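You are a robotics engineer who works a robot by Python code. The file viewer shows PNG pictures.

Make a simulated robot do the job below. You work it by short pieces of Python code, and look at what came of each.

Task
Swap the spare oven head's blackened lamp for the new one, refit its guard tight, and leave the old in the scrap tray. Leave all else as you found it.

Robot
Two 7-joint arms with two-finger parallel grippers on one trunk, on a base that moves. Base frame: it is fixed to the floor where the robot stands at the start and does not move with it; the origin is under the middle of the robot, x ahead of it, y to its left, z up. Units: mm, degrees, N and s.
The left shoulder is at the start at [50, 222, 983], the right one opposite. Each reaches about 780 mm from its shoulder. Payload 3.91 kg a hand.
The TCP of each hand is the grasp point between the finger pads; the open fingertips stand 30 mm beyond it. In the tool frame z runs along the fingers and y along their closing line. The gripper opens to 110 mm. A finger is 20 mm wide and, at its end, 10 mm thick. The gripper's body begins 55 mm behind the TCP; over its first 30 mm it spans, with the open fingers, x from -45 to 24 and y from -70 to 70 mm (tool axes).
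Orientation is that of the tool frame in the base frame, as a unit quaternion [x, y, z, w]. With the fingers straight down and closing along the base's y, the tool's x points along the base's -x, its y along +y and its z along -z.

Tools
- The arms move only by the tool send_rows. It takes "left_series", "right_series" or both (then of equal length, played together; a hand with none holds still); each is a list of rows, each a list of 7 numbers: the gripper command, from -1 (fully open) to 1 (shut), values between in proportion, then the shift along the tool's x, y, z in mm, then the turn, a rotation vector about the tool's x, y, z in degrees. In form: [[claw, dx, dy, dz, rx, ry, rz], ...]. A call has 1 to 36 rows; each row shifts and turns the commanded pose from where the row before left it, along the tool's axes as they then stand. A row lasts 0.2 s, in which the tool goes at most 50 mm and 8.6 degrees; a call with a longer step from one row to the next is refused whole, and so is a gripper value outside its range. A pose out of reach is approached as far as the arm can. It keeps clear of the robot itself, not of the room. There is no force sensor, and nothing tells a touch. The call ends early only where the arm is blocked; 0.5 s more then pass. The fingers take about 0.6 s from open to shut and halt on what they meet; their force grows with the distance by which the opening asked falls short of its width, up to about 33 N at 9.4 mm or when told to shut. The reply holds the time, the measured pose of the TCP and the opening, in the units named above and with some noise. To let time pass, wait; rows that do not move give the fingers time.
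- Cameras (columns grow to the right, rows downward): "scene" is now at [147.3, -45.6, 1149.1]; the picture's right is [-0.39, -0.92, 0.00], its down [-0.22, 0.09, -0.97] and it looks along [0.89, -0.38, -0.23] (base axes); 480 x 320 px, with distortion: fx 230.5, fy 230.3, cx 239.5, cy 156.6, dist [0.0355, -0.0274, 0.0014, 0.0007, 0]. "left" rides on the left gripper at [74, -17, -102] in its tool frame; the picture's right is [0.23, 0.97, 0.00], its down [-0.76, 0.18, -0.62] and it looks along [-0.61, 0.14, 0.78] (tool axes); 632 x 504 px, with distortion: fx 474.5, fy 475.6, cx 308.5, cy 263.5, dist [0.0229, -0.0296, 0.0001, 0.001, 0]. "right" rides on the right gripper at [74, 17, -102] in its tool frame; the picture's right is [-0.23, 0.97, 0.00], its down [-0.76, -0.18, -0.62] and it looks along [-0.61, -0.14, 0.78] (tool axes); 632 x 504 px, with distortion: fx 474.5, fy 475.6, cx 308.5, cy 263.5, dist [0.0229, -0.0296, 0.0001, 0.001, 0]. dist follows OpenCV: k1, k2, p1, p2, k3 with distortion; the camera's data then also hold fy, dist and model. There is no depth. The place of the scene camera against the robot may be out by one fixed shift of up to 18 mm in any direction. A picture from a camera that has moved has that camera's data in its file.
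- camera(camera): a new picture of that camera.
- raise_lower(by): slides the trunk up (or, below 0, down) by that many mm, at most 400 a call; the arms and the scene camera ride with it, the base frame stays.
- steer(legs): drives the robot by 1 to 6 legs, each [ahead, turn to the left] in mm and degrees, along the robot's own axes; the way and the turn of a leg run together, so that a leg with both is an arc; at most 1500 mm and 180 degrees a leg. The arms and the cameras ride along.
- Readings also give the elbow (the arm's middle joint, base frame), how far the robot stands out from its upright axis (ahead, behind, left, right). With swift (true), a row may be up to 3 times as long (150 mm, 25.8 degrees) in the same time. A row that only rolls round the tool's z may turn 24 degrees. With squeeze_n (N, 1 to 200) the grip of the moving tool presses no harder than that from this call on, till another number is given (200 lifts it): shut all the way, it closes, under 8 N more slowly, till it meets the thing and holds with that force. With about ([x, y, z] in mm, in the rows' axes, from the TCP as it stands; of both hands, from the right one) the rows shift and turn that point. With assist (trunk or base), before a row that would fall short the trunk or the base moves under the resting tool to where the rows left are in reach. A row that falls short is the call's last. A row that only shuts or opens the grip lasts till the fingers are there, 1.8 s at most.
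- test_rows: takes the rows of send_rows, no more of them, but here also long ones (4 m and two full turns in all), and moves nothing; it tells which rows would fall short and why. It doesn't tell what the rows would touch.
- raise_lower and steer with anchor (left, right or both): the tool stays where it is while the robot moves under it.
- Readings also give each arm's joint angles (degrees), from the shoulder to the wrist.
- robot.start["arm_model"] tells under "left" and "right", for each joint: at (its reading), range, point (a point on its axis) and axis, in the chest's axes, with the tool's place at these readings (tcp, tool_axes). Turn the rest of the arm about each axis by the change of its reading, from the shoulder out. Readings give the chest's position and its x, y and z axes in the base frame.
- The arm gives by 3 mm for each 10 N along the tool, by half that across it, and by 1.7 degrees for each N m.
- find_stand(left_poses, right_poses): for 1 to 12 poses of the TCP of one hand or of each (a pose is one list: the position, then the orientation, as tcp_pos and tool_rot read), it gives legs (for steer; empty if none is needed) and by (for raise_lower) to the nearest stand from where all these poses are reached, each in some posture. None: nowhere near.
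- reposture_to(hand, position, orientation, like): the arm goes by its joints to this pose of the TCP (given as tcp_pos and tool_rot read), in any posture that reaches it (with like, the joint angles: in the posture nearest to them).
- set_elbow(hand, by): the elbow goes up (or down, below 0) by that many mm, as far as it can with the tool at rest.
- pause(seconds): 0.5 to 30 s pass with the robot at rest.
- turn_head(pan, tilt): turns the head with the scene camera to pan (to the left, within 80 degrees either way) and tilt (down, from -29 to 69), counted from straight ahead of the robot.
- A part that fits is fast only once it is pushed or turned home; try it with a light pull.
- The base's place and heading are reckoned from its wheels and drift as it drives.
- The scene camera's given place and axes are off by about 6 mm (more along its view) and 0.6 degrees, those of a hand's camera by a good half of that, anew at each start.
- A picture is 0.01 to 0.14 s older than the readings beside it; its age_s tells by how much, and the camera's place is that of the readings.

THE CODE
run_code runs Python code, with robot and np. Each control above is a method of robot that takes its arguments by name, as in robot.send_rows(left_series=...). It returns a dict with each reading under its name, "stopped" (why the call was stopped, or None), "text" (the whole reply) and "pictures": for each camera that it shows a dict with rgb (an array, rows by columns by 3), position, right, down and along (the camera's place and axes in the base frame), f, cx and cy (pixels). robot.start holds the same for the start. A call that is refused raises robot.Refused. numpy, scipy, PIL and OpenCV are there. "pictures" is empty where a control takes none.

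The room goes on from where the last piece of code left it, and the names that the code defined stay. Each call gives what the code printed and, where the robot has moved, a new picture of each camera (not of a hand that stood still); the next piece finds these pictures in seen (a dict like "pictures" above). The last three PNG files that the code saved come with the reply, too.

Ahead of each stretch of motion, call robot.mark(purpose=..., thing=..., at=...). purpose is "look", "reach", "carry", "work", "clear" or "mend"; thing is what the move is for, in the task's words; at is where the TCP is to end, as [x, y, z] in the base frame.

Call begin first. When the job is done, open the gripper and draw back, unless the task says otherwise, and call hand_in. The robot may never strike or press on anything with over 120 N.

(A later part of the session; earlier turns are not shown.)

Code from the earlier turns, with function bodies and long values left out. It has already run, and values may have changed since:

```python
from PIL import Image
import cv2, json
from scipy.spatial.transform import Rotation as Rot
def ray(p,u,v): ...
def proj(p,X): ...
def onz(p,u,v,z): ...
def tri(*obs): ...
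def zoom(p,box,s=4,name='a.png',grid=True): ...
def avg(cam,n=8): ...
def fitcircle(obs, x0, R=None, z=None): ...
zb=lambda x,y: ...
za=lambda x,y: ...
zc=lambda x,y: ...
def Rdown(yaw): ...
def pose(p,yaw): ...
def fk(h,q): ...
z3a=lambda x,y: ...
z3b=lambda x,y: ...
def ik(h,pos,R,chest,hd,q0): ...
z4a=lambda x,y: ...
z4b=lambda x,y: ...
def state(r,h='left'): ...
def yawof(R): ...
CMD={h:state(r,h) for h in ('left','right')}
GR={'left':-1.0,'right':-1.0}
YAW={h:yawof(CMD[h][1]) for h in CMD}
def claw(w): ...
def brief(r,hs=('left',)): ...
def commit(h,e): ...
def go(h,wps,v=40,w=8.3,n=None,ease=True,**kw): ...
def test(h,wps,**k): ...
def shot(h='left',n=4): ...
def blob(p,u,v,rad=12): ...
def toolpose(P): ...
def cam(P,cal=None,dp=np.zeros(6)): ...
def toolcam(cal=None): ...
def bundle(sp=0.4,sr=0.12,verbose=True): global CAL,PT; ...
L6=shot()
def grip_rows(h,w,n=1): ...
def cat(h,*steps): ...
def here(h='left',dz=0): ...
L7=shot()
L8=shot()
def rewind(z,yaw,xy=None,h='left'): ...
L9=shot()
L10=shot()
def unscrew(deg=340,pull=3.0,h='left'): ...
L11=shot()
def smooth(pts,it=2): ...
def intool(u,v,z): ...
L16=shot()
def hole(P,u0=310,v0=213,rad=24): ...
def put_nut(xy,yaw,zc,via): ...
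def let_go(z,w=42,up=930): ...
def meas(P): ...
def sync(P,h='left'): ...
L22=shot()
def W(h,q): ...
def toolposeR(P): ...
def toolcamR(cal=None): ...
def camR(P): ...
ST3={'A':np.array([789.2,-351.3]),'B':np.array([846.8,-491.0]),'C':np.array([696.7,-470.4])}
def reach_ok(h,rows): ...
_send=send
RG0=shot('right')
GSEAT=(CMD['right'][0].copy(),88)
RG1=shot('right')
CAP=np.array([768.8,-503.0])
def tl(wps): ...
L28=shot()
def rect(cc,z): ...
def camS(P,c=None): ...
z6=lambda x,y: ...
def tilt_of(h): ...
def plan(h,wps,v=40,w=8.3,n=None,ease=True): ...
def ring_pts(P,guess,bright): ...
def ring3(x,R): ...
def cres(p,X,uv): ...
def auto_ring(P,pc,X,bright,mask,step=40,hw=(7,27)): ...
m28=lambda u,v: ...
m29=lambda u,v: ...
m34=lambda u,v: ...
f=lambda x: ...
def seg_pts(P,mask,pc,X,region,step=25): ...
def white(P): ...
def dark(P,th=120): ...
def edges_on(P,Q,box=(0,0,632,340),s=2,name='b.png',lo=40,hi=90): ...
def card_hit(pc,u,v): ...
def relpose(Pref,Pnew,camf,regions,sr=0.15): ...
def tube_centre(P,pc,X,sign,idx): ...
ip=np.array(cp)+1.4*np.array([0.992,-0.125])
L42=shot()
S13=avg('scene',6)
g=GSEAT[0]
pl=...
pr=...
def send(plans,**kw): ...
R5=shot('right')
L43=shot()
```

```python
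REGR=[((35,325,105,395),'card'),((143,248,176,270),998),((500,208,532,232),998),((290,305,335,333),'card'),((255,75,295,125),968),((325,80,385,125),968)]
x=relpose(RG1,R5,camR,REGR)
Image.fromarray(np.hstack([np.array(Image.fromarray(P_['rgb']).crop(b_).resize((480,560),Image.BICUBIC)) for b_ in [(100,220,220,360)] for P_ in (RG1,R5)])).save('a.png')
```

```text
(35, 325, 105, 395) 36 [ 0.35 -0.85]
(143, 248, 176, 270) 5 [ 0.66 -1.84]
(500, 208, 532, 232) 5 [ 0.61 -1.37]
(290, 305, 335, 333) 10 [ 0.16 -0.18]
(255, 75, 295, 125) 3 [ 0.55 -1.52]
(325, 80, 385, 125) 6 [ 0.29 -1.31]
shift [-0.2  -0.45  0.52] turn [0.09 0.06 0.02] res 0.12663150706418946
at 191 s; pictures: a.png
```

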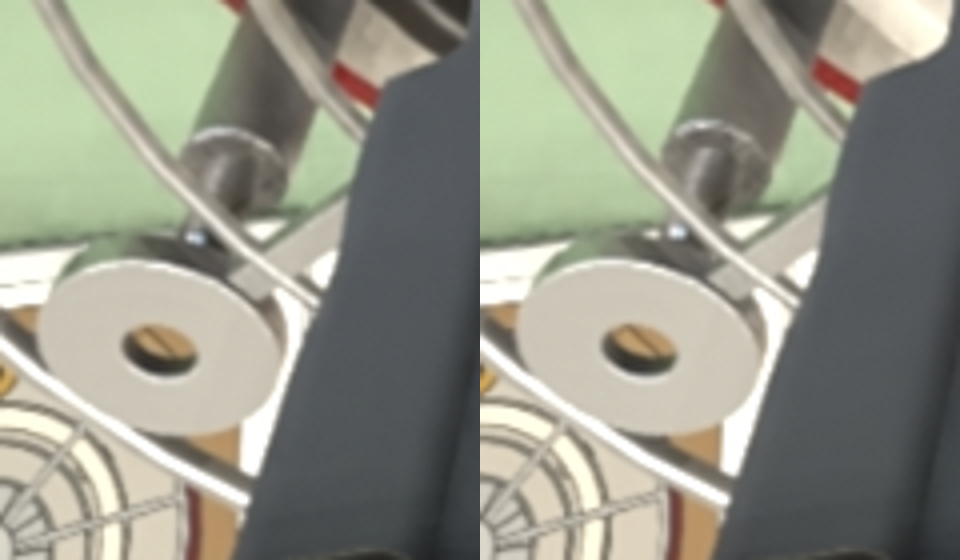

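```python
gx=g[:2]+[0.2,0.2]
r=go('right',[([gx[0],gx[1],1042],None,None)],v=4,ease=False)
R6=shot('right');print(toolposeR(R6)[0]);zoom(R6,(90,200,620,360),2,'a.png',grid=False)
lag=meas_=(toolposeR(R6)[0][2]+R6['tcp'][0][2])/2-1042;print('lag',lag)
if lag<2.5:
    r=go('right',[([gx[0],gx[1],1033.5],None,None)],v=3,ease=False)
    R7=shot('right');S14=avg('scene',4);print(toolposeR(R7)[0]);edges_on(R7,RG0,(0,0,632,400),2,'b.png');zoom(S14,(170,85,310,225),7,'c.png')
```

```text
right t 192.7 p [ 775.6 -438.  1042.5] yaw 88.1 tilt [0. 0.] w 33.5 q [110.5   0.5 -98.3  95.2 109.9 -80.6  77.2] err [-2.22 -0.83  0.5 ] yawerr 0.1 stopped None
[ 777.24 -438.27 1041.99]
lag 0.24598111263503597
right t 193.6 p [ 778.  -436.9 1036. ] yaw 88.2 tilt [0. 0.] w 33.5 q [109.9   0.4 -98.7  95.5 109.2 -80.1  77.4] err [0.18 0.27 2.5 ] yawerr 0.2 stopped None
[ 777.15 -437.26 1036.06]
at 194 s; pictures: scene, right, a.png, b.png, c.png
```

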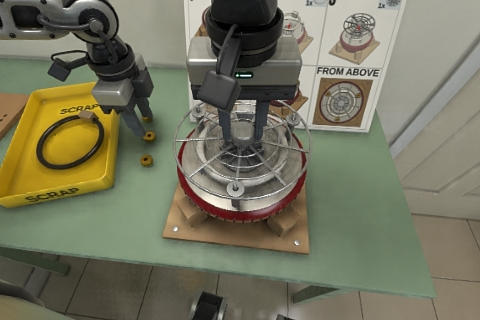

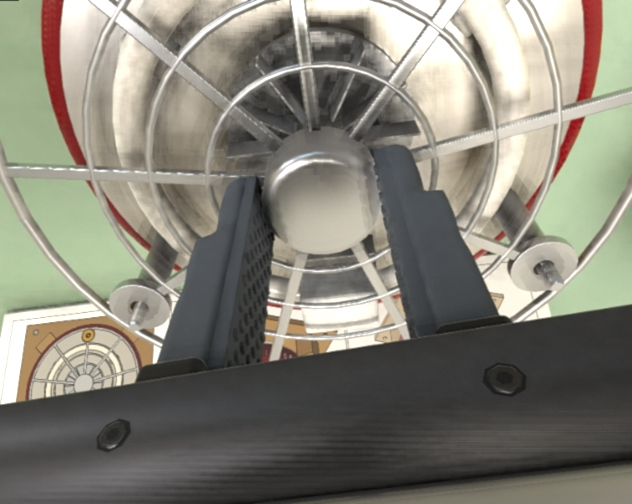

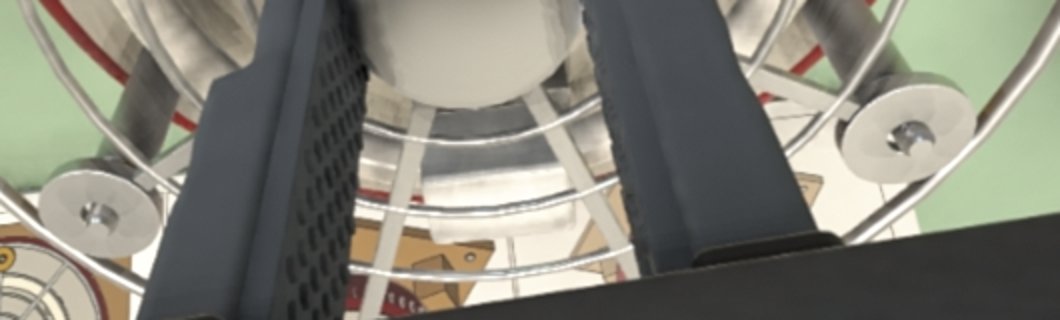

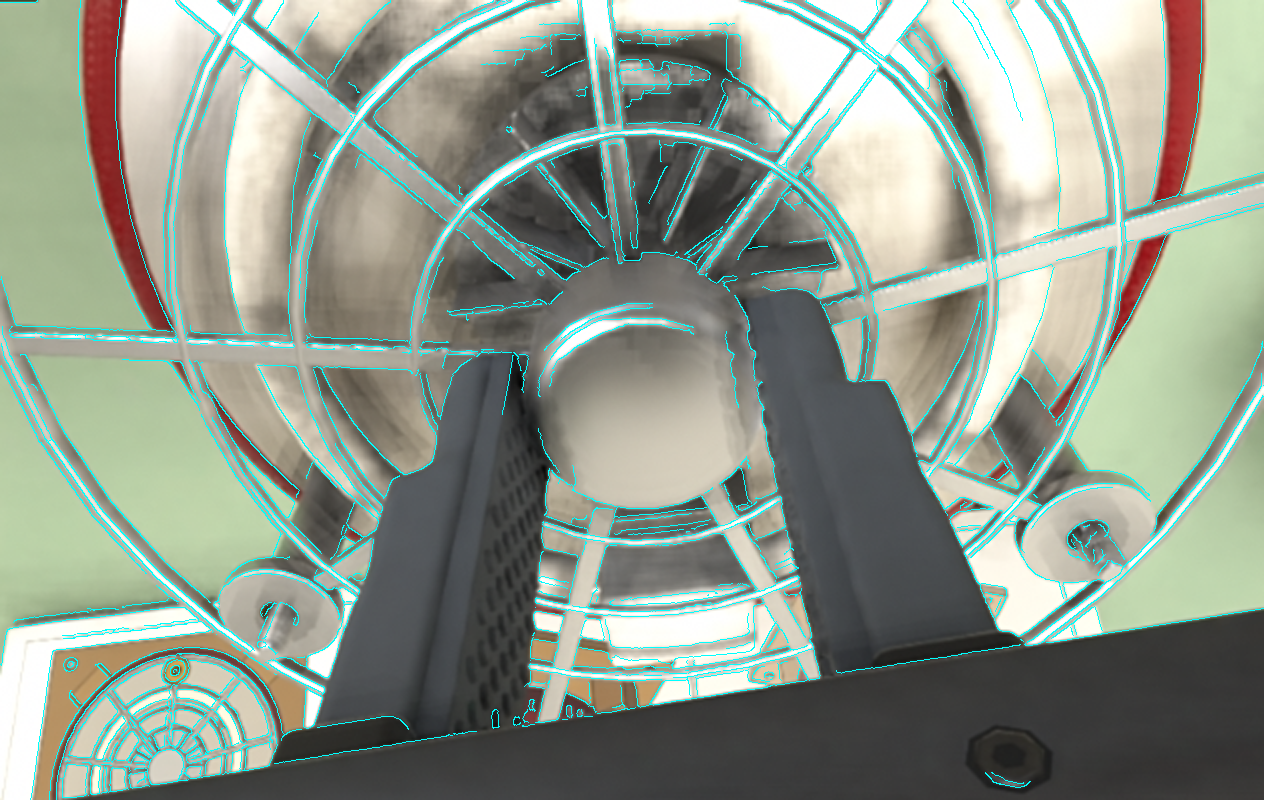

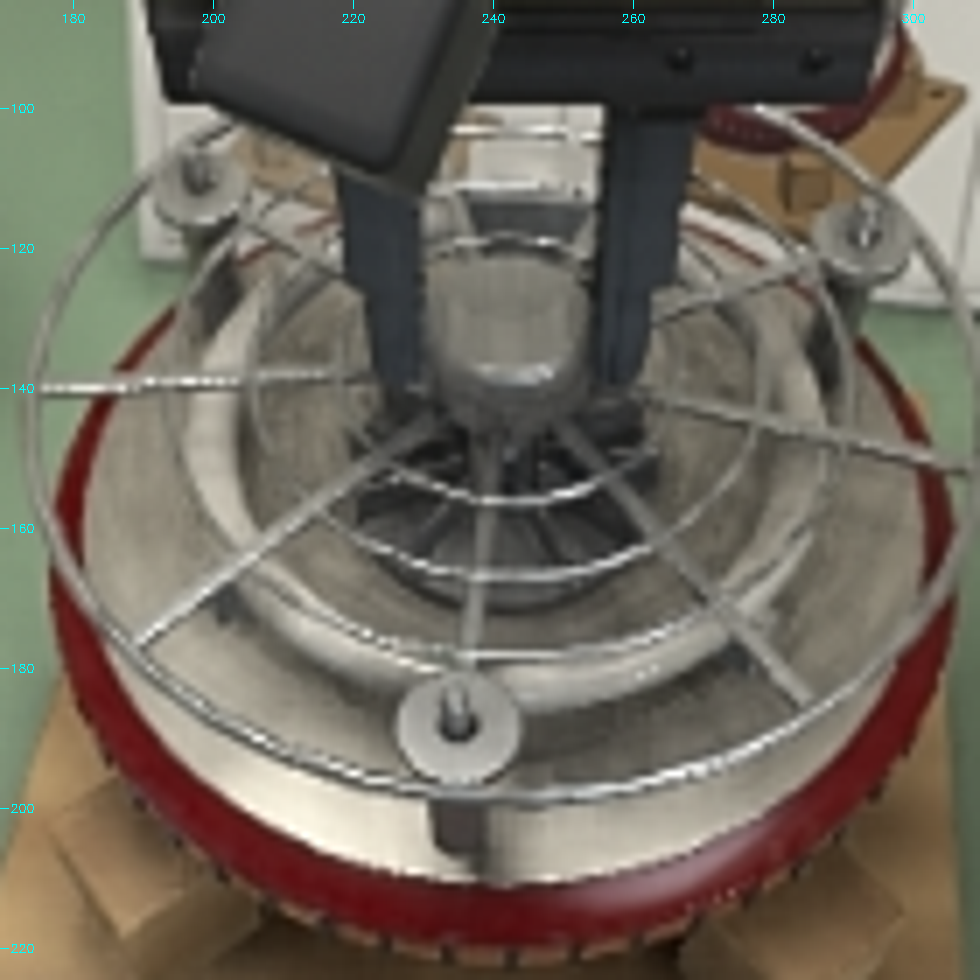

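```python
h_=hole(L43,312,144,18);d=intool(h_[0],h_[1],930-864.3);print(d)
n1=(CMD['left'][0]+CMD['left'][1].apply(d))[:2];print(n1)
robot.mark(purpose='clear',thing='guard',at=[470,-320,1105])
pr=cat('right',lambda:plan('right',[([gx[0],gx[1],1035.8],None,None)],n=1),lambda:grip_rows('right',56),lambda:plan('right',[([gx[0],gx[1],1070],None,None),([745,-425,1095],None,None),([560,-355,1105],86,None),([470,-320,1105],84,None)],v=33))
r=send({'right':pr})
robot.mark(purpose='reach',thing='guard nut, back right',at=[n1[0],n1[1],884.5])
r=go('left',[([n1[0],n1[1],884.5],355,42)],v=18)
L44=shot();print(hole(L44),toolpose(L44)[0]);zoom(L44,(220,130,400,290),5,'a.png')
```

```text
[ 0.37 -0.13 65.7 ]
[ 980.68 -559.6 ]
right t 197.3 p [ 468.8 -319.9 1104.8] yaw 84.1 tilt [0.09 0.24] w 55.4 q [ 118.4   67.1  -93.6  127.8  112.9 -101.    52.1] err [-1.2  0.1 -0.2] yawerr 0.1 stopped None
left t 198.5 p [ 982.3 -560.6  884.4] yaw -4.8 tilt [-0.12 -0.11] w 41.8 q [ 101.    63.4 -122.7  108.5  -92.7   66.6  145.6] err [ 1.62 -1.   -0.1 ] yawerr 0.2 stopped None
[308.21 212.56  30.16  25.61] [ 979.49 -560.71  882.67]
at 198 s; pictures: scene, right, left, a.png
```

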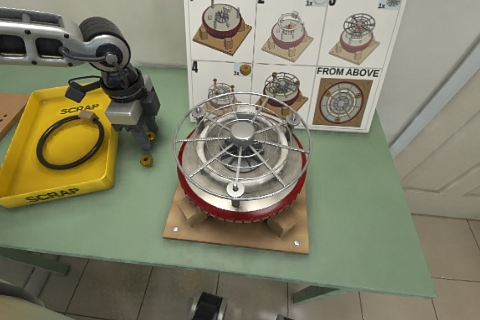

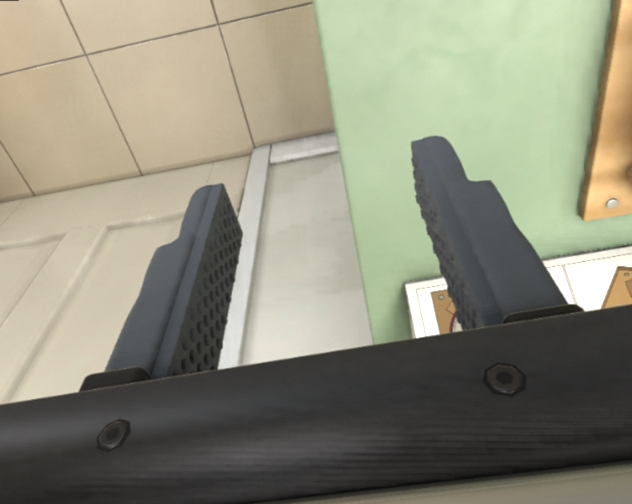

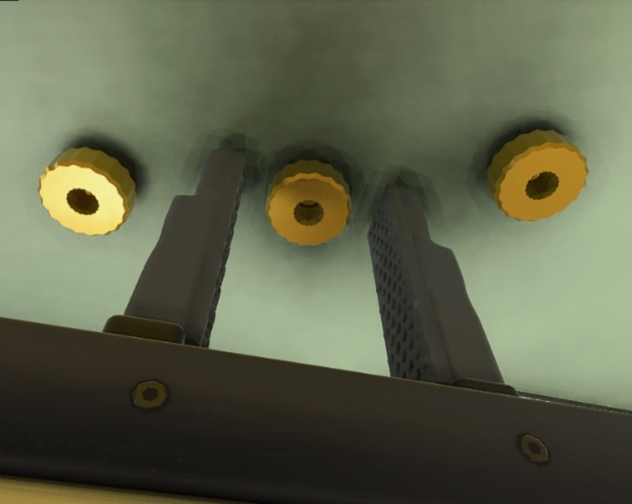

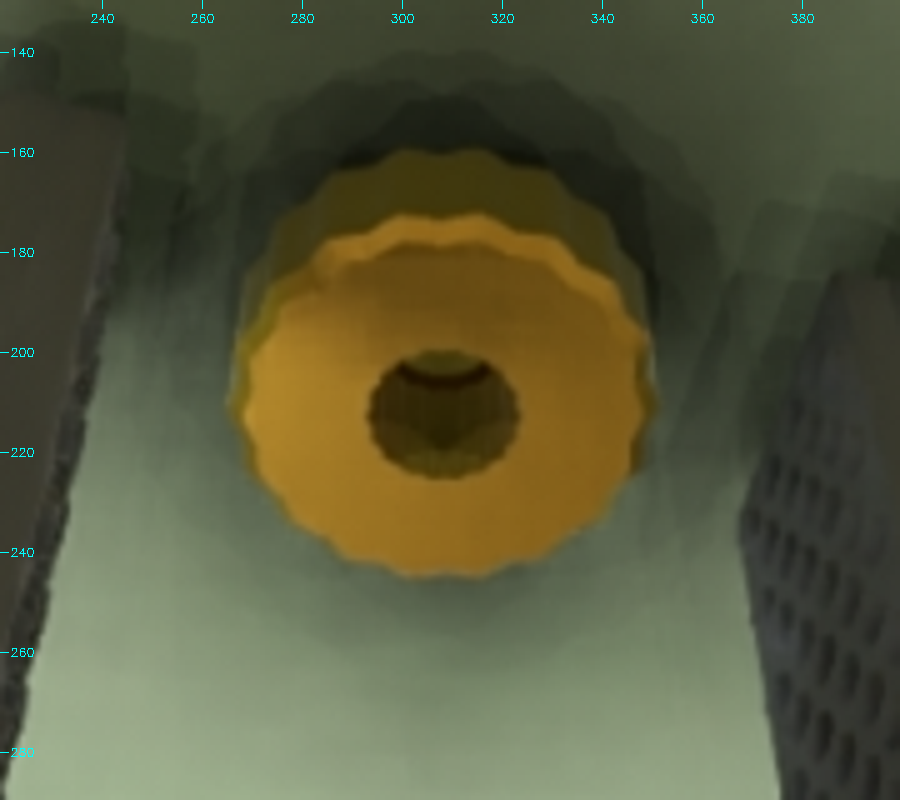

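```python
def ztool(h_): return 19.4+(30.09/h_[2]-1)*140/0.78
def take_nut(P,zc):
    h_=hole(P);z=np.clip(ztool(h_),18.5,20.5);d=intool(h_[0],h_[1],z);print('nut in tool',d)
    p=CMD['left'][0]+CMD['left'][1].apply([d[0],d[1],0])
    return [lambda:plan('left',[(p,None,31)],n=1),lambda:grip_rows('left',0),lambda:plan('left',[([p[0],p[1],920],None,None)],v=18,ease=False)]
c=ST3['C']
robot.mark(purpose='carry',thing='guard nut, back right',at=[c[0],c[1],1042])
steps=take_nut(L44,884.5)+[lambda:plan('left',[([976,-556,1010],None,None),([945,-543,1068],None,None),([880,-520,1082],None,None),([725,-477,1082],None,None),([c[0],c[1],1070],356,None)],v=36),lambda:plan('left',[([c[0],c[1],1056],None,None)],v=7,ease=False)]
r=send({'left':cat('left',*steps)})
L45=shot();S15=avg('scene',6);print(hole(L45),toolpose(L45)[0]);zoom(L45,(230,90,390,270),6,'a.png');zoom(S15,(265,70,325,140),12,'b.png')
```

```text
nut in tool [ 1.19 -0.64 18.97]
left t 202.8 p [ 696.6 -471.5 1056.5] yaw -3.9 tilt [-0.11  0.  ] w 22.4 q [ 127.7   11.3 -119.6   99.1  -53.9   67.7  173. ] err [-0.1 -1.1  0.5] yawerr 0.1 stopped None
[309.16 216.81  29.95  25.4 ] [ 695.58 -470.18 1056.13]
at 203 s; pictures: scene, left, a.png, b.png
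```

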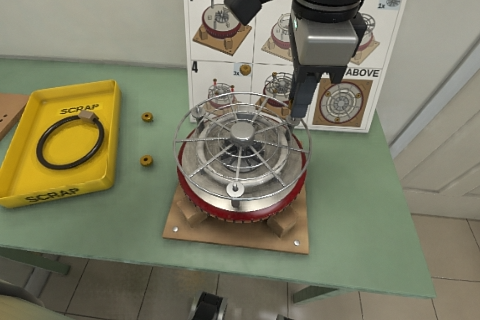

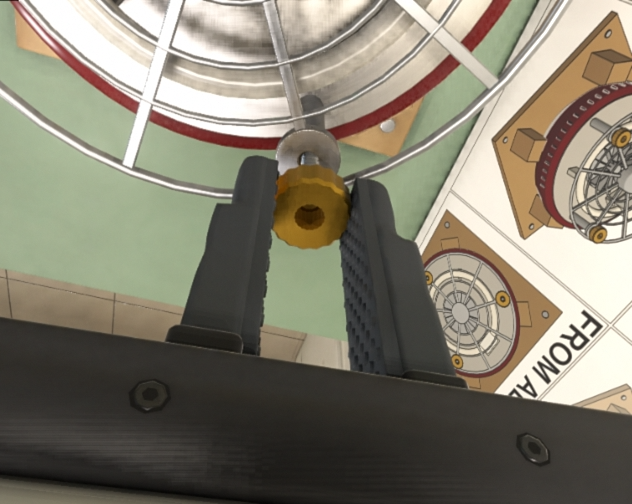

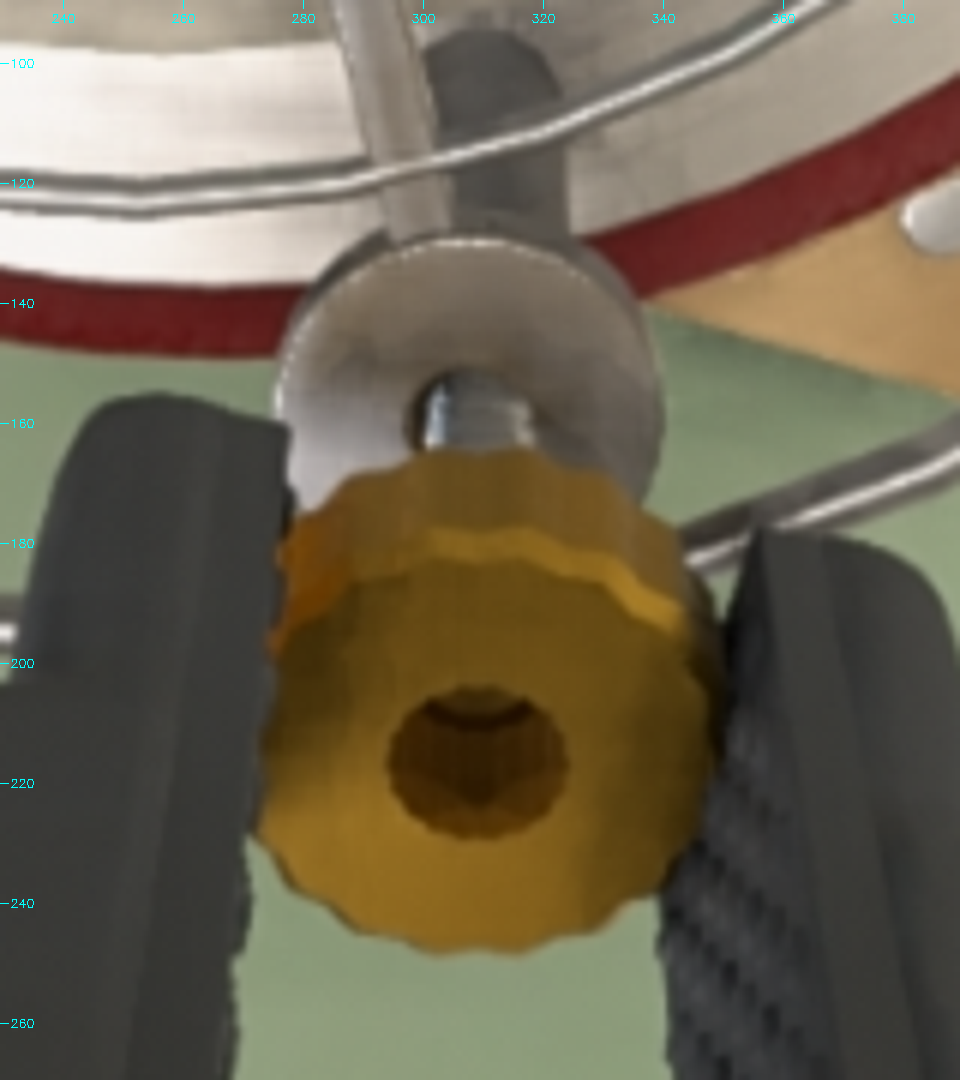

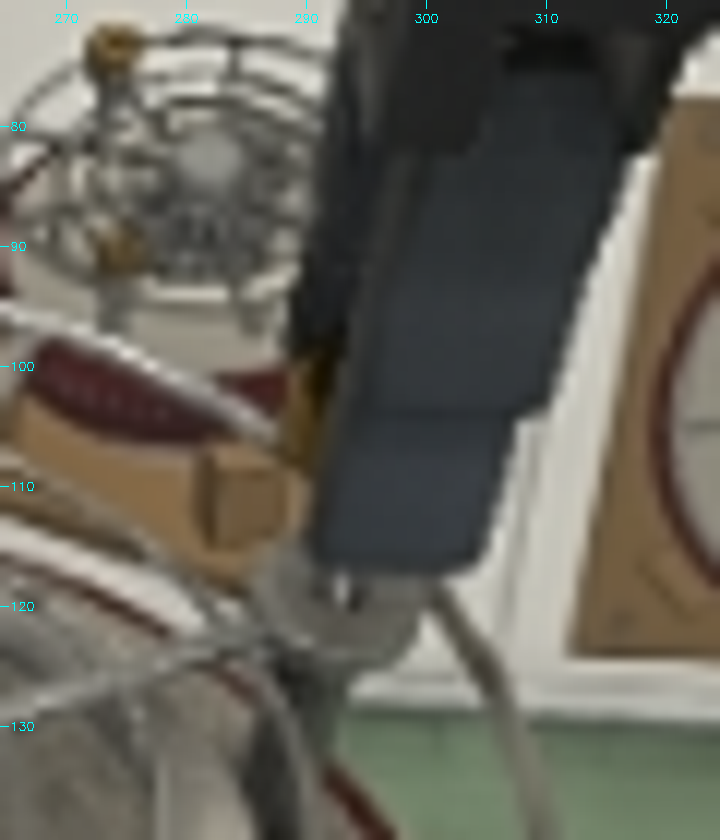

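```python
print('axis',proj(toolcam(),[[0,0,54],[1,0,54]]),intool(307.8,161,54),'nut',intool(*hole(L45)[:2],20),'L10 nut',intool(*hole(L10)[:2],20),'L11',intool(*hole(L11)[:2],20.5))
REGC=[((440,0,632,400),'card'),((375,115,425,168),858),((0,0,60,70),858)]
x=relpose(L11,L45,cam,REGC,sr=0.5)
x=relpose(L10,L45,cam,REGC,sr=0.5)
```

```text
axis [[309.43 160.95]
 [310.1  158.36]] [-0.15 -0.55 54.  ] nut [-0.81  0.11 20.  ] L10 nut [ 0.06  0.03 20.  ] L11 [ 0.35  0.03 20.5 ]
(440, 0, 632, 400) 19 [-9.23 -6.62]
(375, 115, 425, 168) 2 [-4.64 -8.2 ]
(0, 0, 60, 70) 0 
shift [0.56 0.35 8.46] turn [-0.44  0.27  0.64] res 0.21538741897182945
(440, 0, 632, 400) 6 [-13.39  -9.85]
(375, 115, 425, 168) 0 
(0, 0, 60, 70) 0 
shift [ 5.47 -3.09  4.03] turn [-1.11  2.27 -0.  ] res 0.2884236225833092
at 203 s; pictures: none, as the robot has not moved
```

```python
robot.mark(purpose='work',thing='guard nut, back right',at=[c[0],c[1],1038])
cxy=c+[0.3,0]
r=go('left',[([cxy[0],cxy[1],1039.5],355,None)],v=3.5,ease=False)
L46=shot();print(hole(L46),toolpose(L46)[0]);zoom(L46,(220,130,400,290),5,'a.png')
x=relpose(L10,L46,cam,REGC,sr=0.3)
```

```text
left t 204.1 p [ 696.  -470.2 1047.8] yaw -4.8 tilt [-0.36 -0.33] w 22.4 q [ 126.8   11.1 -120.1   99.6  -55.1   66.4  172.6] err [-1.   0.2  8.3] yawerr 0.2 stopped None
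[309.14 216.77  29.97  25.39] [ 694.64 -468.96 1046.84]
(440, 0, 632, 400) 17 [ -6.53 -10.01]
(375, 115, 425, 168) 4 [-4.97 -8.37]
(0, 0, 60, 70) 0 
shift [-0.66 -0.02  6.13] turn [-0.7   0.41  0.29] res 0.20522277839143044
at 204 s; pictures: scene, left, a.png
```

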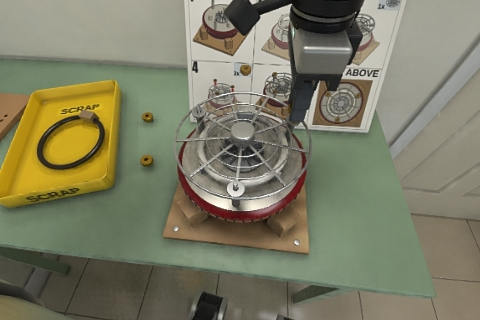

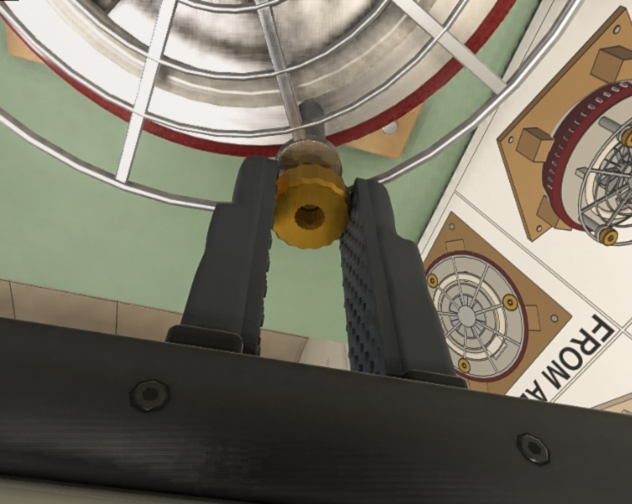

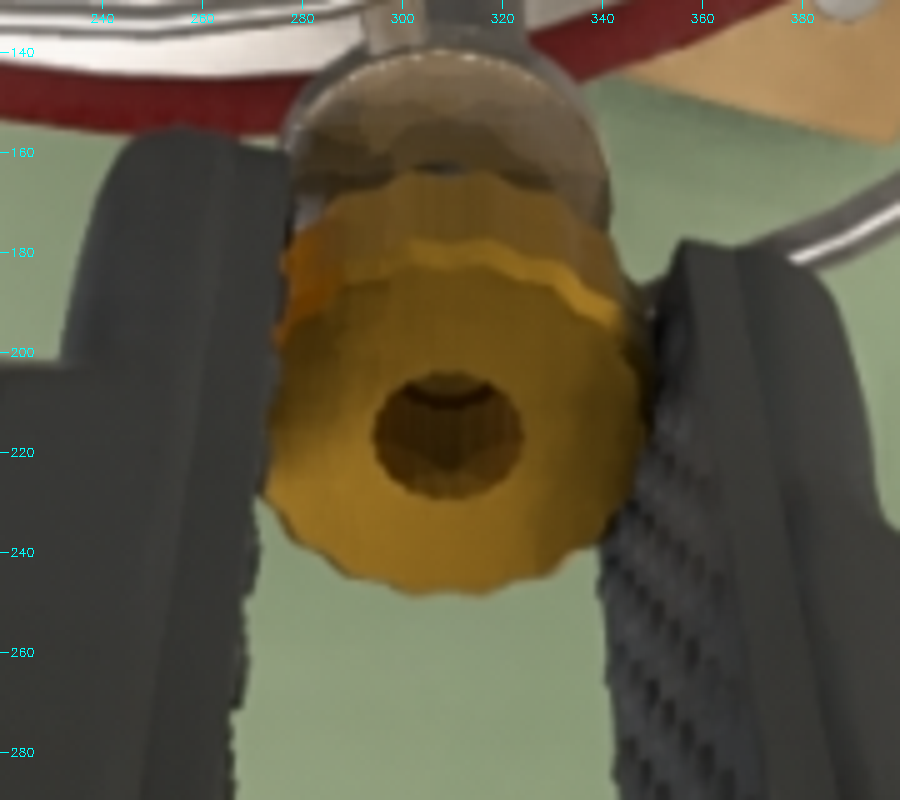

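```python
REGC2=[((440,0,632,400),'card'),((375,105,425,168),858),((0,0,60,70),858),((298,95,328,112),955)]
x=relpose(L11,L46,cam,REGC2,sr=1.0)
Rt=Rdown(355)
def nutpos(P,x=np.zeros(6),z=20,zb=14):
    t=intool(*hole(P)[:2],z)+[0,0,zb];return x[:3]+Rot.from_rotvec(np.radians(x[3:])).apply(Rt.apply(t))
print(nutpos(L46,x)-nutpos(L11))
for A_,B_ in ((L10,L11),(L9,L10),(L8,L9)):
    x_=relpose(A_,B_,cam,REGC2,sr=1.0);print('  ->',nutpos(B_,x_)-nutpos(A_))
Image.fromarray(np.hstack([np.array(Image.fromarray(P_['rgb']).crop((250,80,380,260)).resize((520,720),Image.BICUBIC)) for P_ in (L10,L11,L46)])).save('a.png')
```

```text
(440, 0, 632, 400) 38 [-2.49 -5.99]
(375, 105, 425, 168) 2 [-1.22 -4.58]
(0, 0, 60, 70) 0 
(298, 95, 328, 112) 0 
shift [-0.52  0.75  2.12] turn [-0.54  0.33 -0.07] res 0.04501399440471232
[-2.19  0.43  2.12]
(440, 0, 632, 400) 37 [-5.97 -4.44]
(375, 105, 425, 168) 4 [-3.49 -4.03]
(0, 0, 60, 70) 2 [11.57  0.05]
(298, 95, 328, 112) 3 [ 0.77 -5.97]
shift [-0.29 -0.36  5.75] turn [ 0.03 -0.1   0.49] res 0.13026484067881938
  -> [ 0.37 -0.32  5.75]
(440, 0, 632, 400) 12 [-8.    9.67]
(375, 105, 425, 168) 2 [-3.2   3.85]
(0, 0, 60, 70) 0 
(298, 95, 328, 112) 1 [-0.14 -0.65]
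shift [ 1.22 -1.1   3.15] turn [0.59 0.02 2.42] res 0.14820698764982201
  -> [ 1.12 -0.69  3.15]
(440, 0, 632, 400) 3 [-8.89 18.03]
(375, 105, 425, 168) 3 [-4.37  5.91]
(0, 0, 60, 70) 0 
(298, 95, 328, 112) 2 [ 1.75 -0.92]
shift [-0.26 -0.03  2.29] turn [ 0.3  -0.49  3.36] res 0.19527826277033
  -> [0.37 0.18 2.29]
at 204 s; pictures: a.png
```

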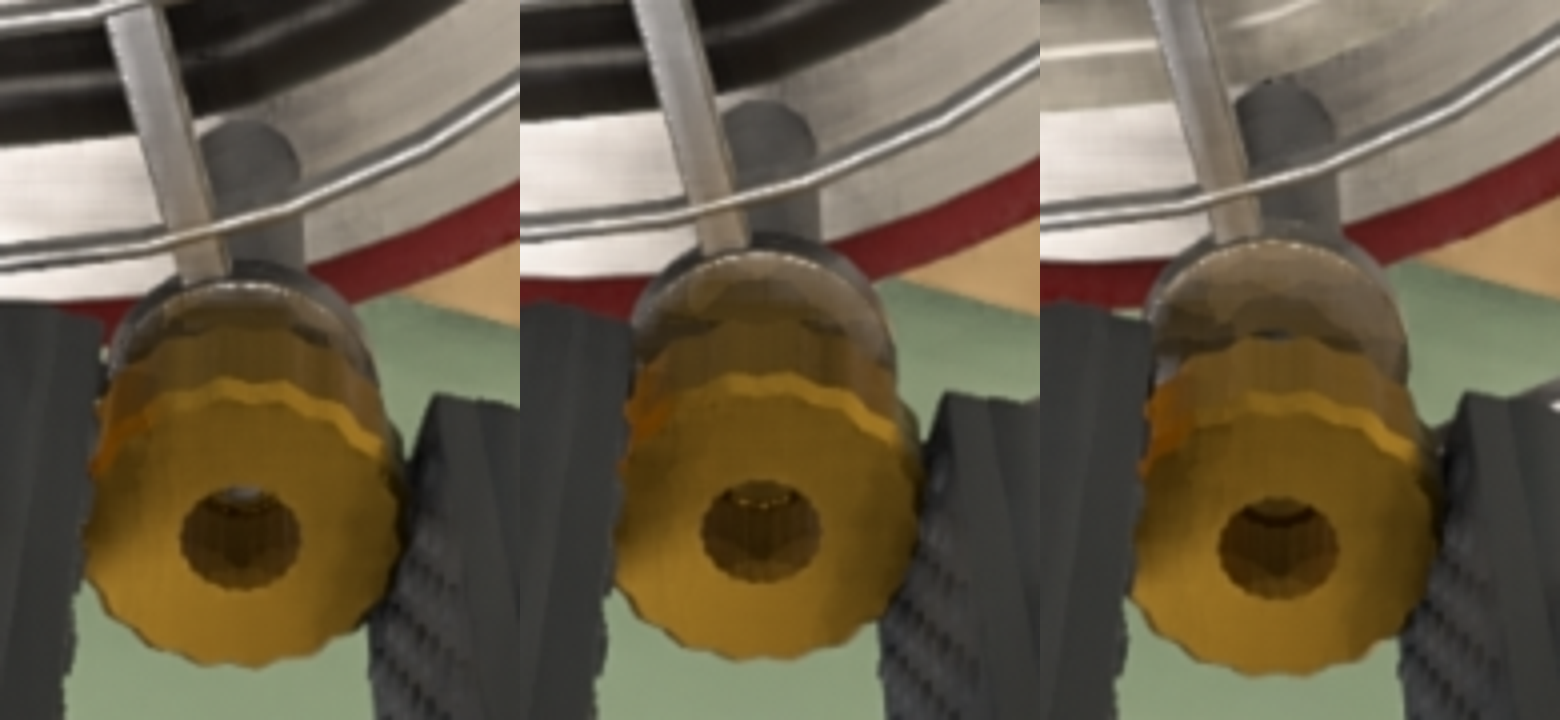

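```python
robot.mark(purpose='mend',thing='guard nut, back right',at=[cxy[0]+1.7,cxy[1],1042])
cxy=cxy+[1.7,-0.1]
r=send({'left':cat('left',lambda:plan('left',[(here(dz=10),None,None)],n=2),lambda:plan('left',[([cxy[0],cxy[1],1049.5],None,None)],n=1),lambda:plan('left',[([cxy[0],cxy[1],1043.5],None,None)],n=3,ease=False))})
L47=shot();print(hole(L47),toolpose(L47)[0])
x=relpose(L11,L47,cam,REGC2,sr=1.0);print(nutpos(L47,x)-nutpos(L11))
```

```text
left t 205.8 p [ 698.2 -471.  1044.8] yaw -4.9 tilt [-0.11  0.12] w 22.4 q [ 126.6   11.3 -120.4   99.9  -55.2   66.3  172.6] err [-0.5 -0.5  1.3] yawerr 0.1 stopped None
[309.11 216.81  29.93  25.45] [ 697.08 -469.37 1043.67]
(440, 0, 632, 400) 39 [0.25 3.68]
(375, 105, 425, 168) 2 [0.79 4.27]
(0, 0, 60, 70) 0 
(298, 95, 328, 112) 0 
shift [ 1.43  0.29 -0.89] turn [ 0.04 -0.16 -0.06] res 0.03906590423077462
[ 0.04  0.31 -0.89]
at 206 s; pictures: scene, left
```

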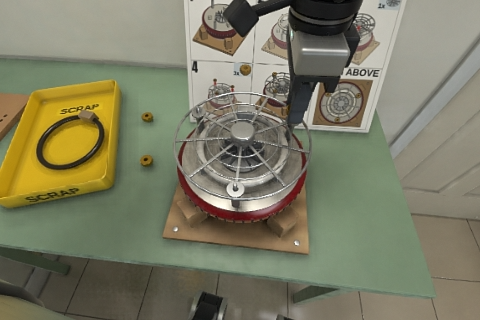

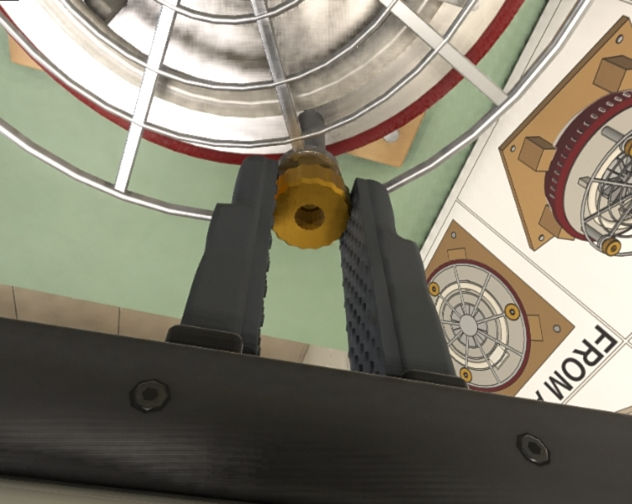

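```python
def screw_steps(deg,dz,off=(0,0),w=23.5,h='left'):
    """roll by deg about a point off the TCP (tool x,y), sinking by dz"""
    def f():
        p0=CMD[h][0];y0=YAW[h];o=np.r_[off,0];ax=p0+Rdown(y0).apply(o)
        return plan(h,[(ax-Rdown(y0+deg*s).apply(o)+[0,0,dz*s],y0+deg*s,None) for s in np.linspace(0,1,25)[1:]],w=w)
    return f
r=go('left',[([cxy[0]-0.2,cxy[1]-0.1,1039.0],None,None)],n=2)
L48=shot();print(hole(L48),toolpose(L48)[0])
x=relpose(L10,L48,cam,REGC2,sr=1.0);print(nutpos(L48,x)-nutpos(L10))
zoom(L48,(220,130,400,290),5,'a.png')
```

```text
left t 206.4 p [ 697.8 -472.1 1040.5] yaw -4.9 tilt [-0.23  0.01] w 22.4 q [ 126.3   11.2 -120.6  100.1  -55.5   65.8  172.8] err [-0.7 -1.5  1.5] yawerr 0.1 stopped None
[309.15 216.82  30.04  25.16] [ 697.14 -469.73 1040.98]
(440, 0, 632, 400) 39 [-3.25  1.73]
(375, 105, 425, 168) 4 [-1.56  1.92]
(0, 0, 60, 70) 0 
(298, 95, 328, 112) 0 
shift [0.41 0.64 0.27] turn [-0.29 -0.14  0.51] res 0.07237377532192113
[-0.38  0.45  0.27]
at 206 s; pictures: scene, left, a.png
```

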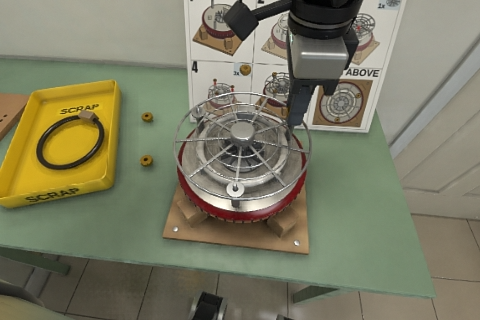

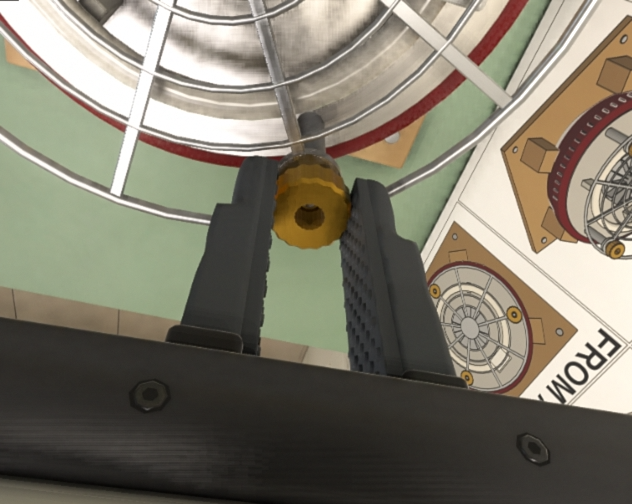

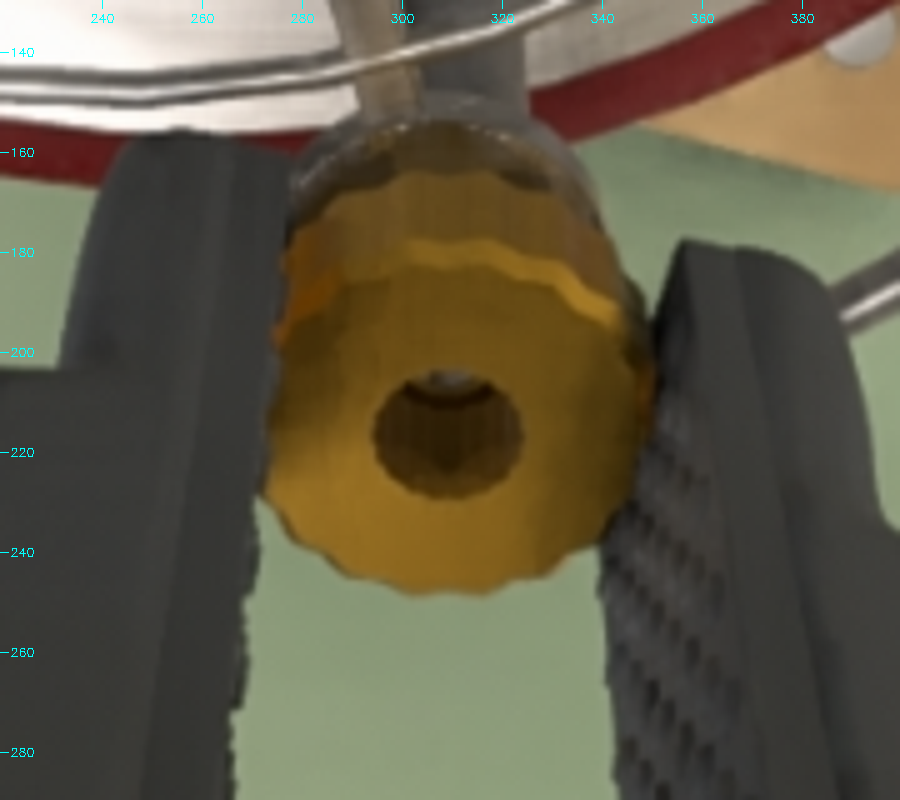

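```python
robot.mark(purpose='work',thing='guard nut, back right',at=[697.5,-470.5,1037.5])
def tip_gap(P):
    """rows between the bore's centre and the near edge of the stud's tip"""
    h_=hole(P);col=cv2.remap(P['rgb'].astype(np.float32),np.full((1,80),h_[0],np.float32),(h_[1]-14+np.arange(80)*0.2).astype(np.float32)[None],cv2.INTER_LINEAR)[0]
    b=np.convolve(col[:,2],np.ones(3)/3,'same');d=np.gradient(b);return round(float(-14+0.2*(8+np.argmin(d[8:62]))),1)
print('refs',[tip_gap(P_) for P_ in (L6,L7,L8,L9,L10,L48,L16,L22)])
r=send({'left':cat('left',screw_steps(-343,-1.0,(-0.8,0)))})
L49=shot();print(hole(L49),toolpose(L49)[0],tip_gap(L49));zoom(L49,(220,130,400,290),5,'a.png')
```

```text
refs [-5.0, -7.6, -6.6, -8.6, -9.8, -10.2, -4.4, -5.2]
left t 210.0 p [ 697.9 -470.  1040.5] yaw 12.1 tilt [-0.1  -0.13] w 22.0 q [  98.7   18.4  -89.2  100.2  -81.3   91.8 -159.6] err [-0.59  0.36  2.5 ] yawerr 0.1 stopped None
[309.1  216.68  30.    25.34] [ 697.97 -470.42 1038.41] -12.2
at 210 s; pictures: scene, left, a.png
```

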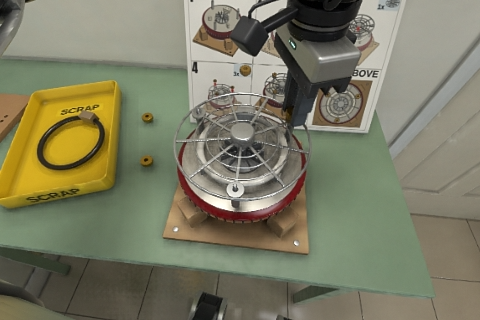

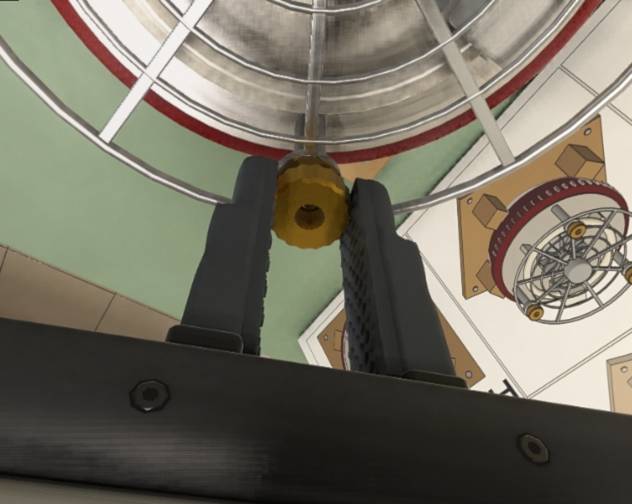

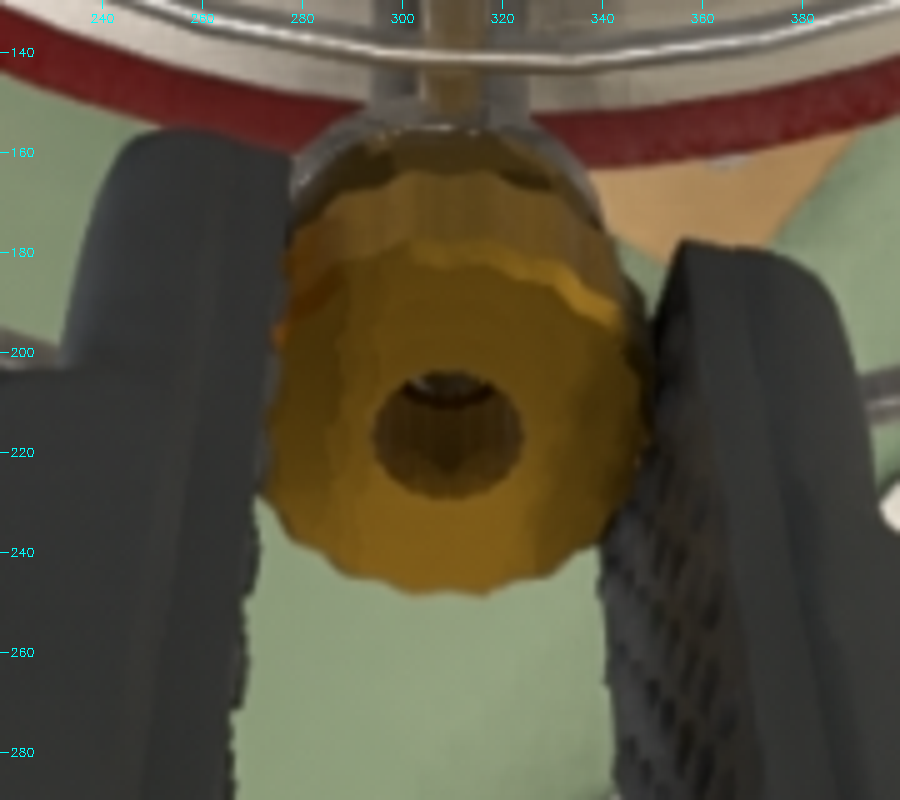

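```python
def bores(Ps,name='a.png',gain=2.2):
    out=[]
    for P_ in Ps:
        h_=hole(P_);M=np.array([[10,0,200-10*h_[0]],[0,10,200-10*h_[1]]],np.float32)
        a=cv2.warpAffine(np.clip(P_['rgb']*gain,0,255).astype(np.uint8),M,(400,400),flags=cv2.INTER_CUBIC)
        for k in (-5,-10): cv2.line(a,(0,200+10*k),(60,200+10*k),(0,255,255),1);cv2.line(a,(340,200+10*k),(400,200+10*k),(0,255,255),1)
        out.append(a)
    Image.fromarray(np.hstack(out)).save(name)
bores([L6,L48,L49,L9])
```

```text
at 210 s; pictures: a.png
```

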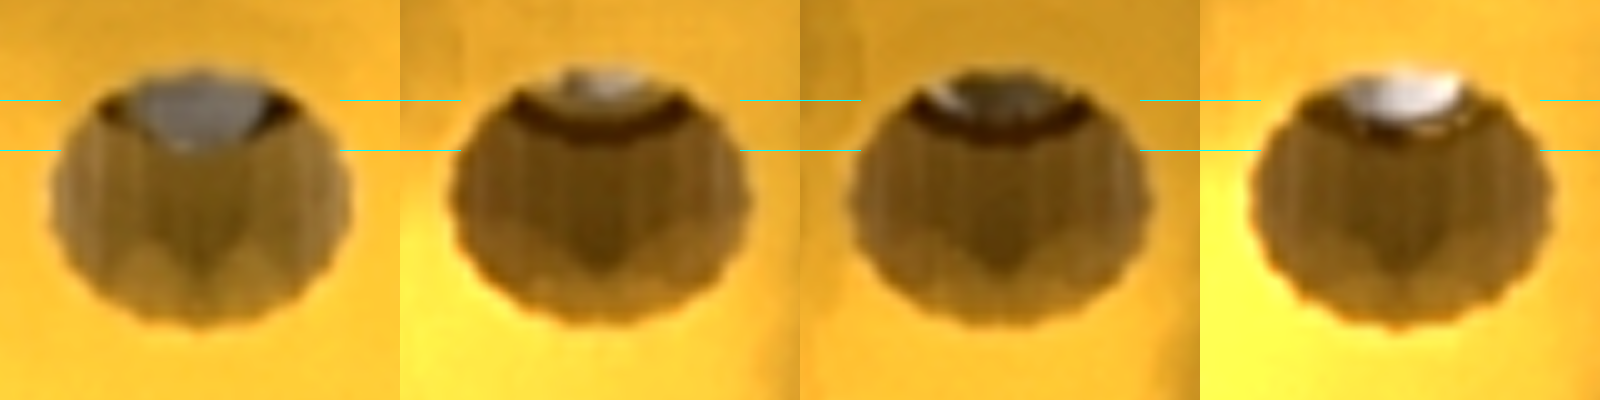

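```python
axC=(CMD['left'][0]+CMD['left'][1].apply([-0.8,0,0]))[:2];print(axC)
def stroke(deg,dz): return send({'left':cat('left',lambda:grip_rows('left',0),screw_steps(deg,dz))})
r=rewind(1039.0,355,axC);La=shot();print(hole(La))
r=stroke(-345,-1.2);Lb=shot();print(hole(Lb))
r=rewind(1038.0,355,axC);Lc=shot();print(hole(Lc))
r=stroke(-300,-1.0);Ld=shot();print(hole(Ld))
bores([La,Lb,Lc,Ld]);print([tip_gap(P_) for P_ in (La,Lb,Lc,Ld)])
Image.fromarray(np.hstack([np.array(Image.fromarray(P_['rgb']).crop((255,140,365,260)).resize((385,420),Image.BICUBIC)) for P_ in (La,Lb,Lc,Ld)])).save('b.png')
```

```text
[ 697.7  -470.53]
left t 214.1 p [ 698.  -471.6 1039.5] yaw -4.9 tilt [-0.12 -0.11] w 36.2 q [ 126.3   11.1 -120.6  100.   -55.5   65.8  172.8] err [ 0.3  -1.07  0.5 ] yawerr 0.1 stopped None
[307.98 219.55  30.2   25.37]
left t 218.3 p [ 698.  -471.7 1038.7] yaw 9.6 tilt [0.1  0.12] w 23.6 q [  98.9   18.2  -89.2   99.7  -80.9   92.1 -162.3] err [ 0.3  -1.17  0.9 ] yawerr -0.4 stopped None
[308.92 218.58  29.98  25.46]
left t 222.4 p [ 697.8 -471.6 1036.7] yaw -4.8 tilt [-0.01 -0.34] w 35.5 q [ 126.2   10.8 -121.1  100.1  -55.7   65.2  173.1] err [ 0.1  -1.07 -1.3 ] yawerr 0.2 stopped None
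[308.03 219.89  30.21  25.77]
left t 226.2 p [ 696.7 -470.6 1036.2] yaw 54.5 tilt [-0.15  0.05] w 23.4 q [ 100.5   18.3  -91.6  100.2  -79.8   89.7 -117.4] err [-1.   -0.07 -0.8 ] yawerr -0.5 stopped None
[308.89 220.78  30.38  25.42]
[-9.0, -7.2, -7.4, -6.2]
at 226 s; pictures: scene, left, a.png, b.png
```

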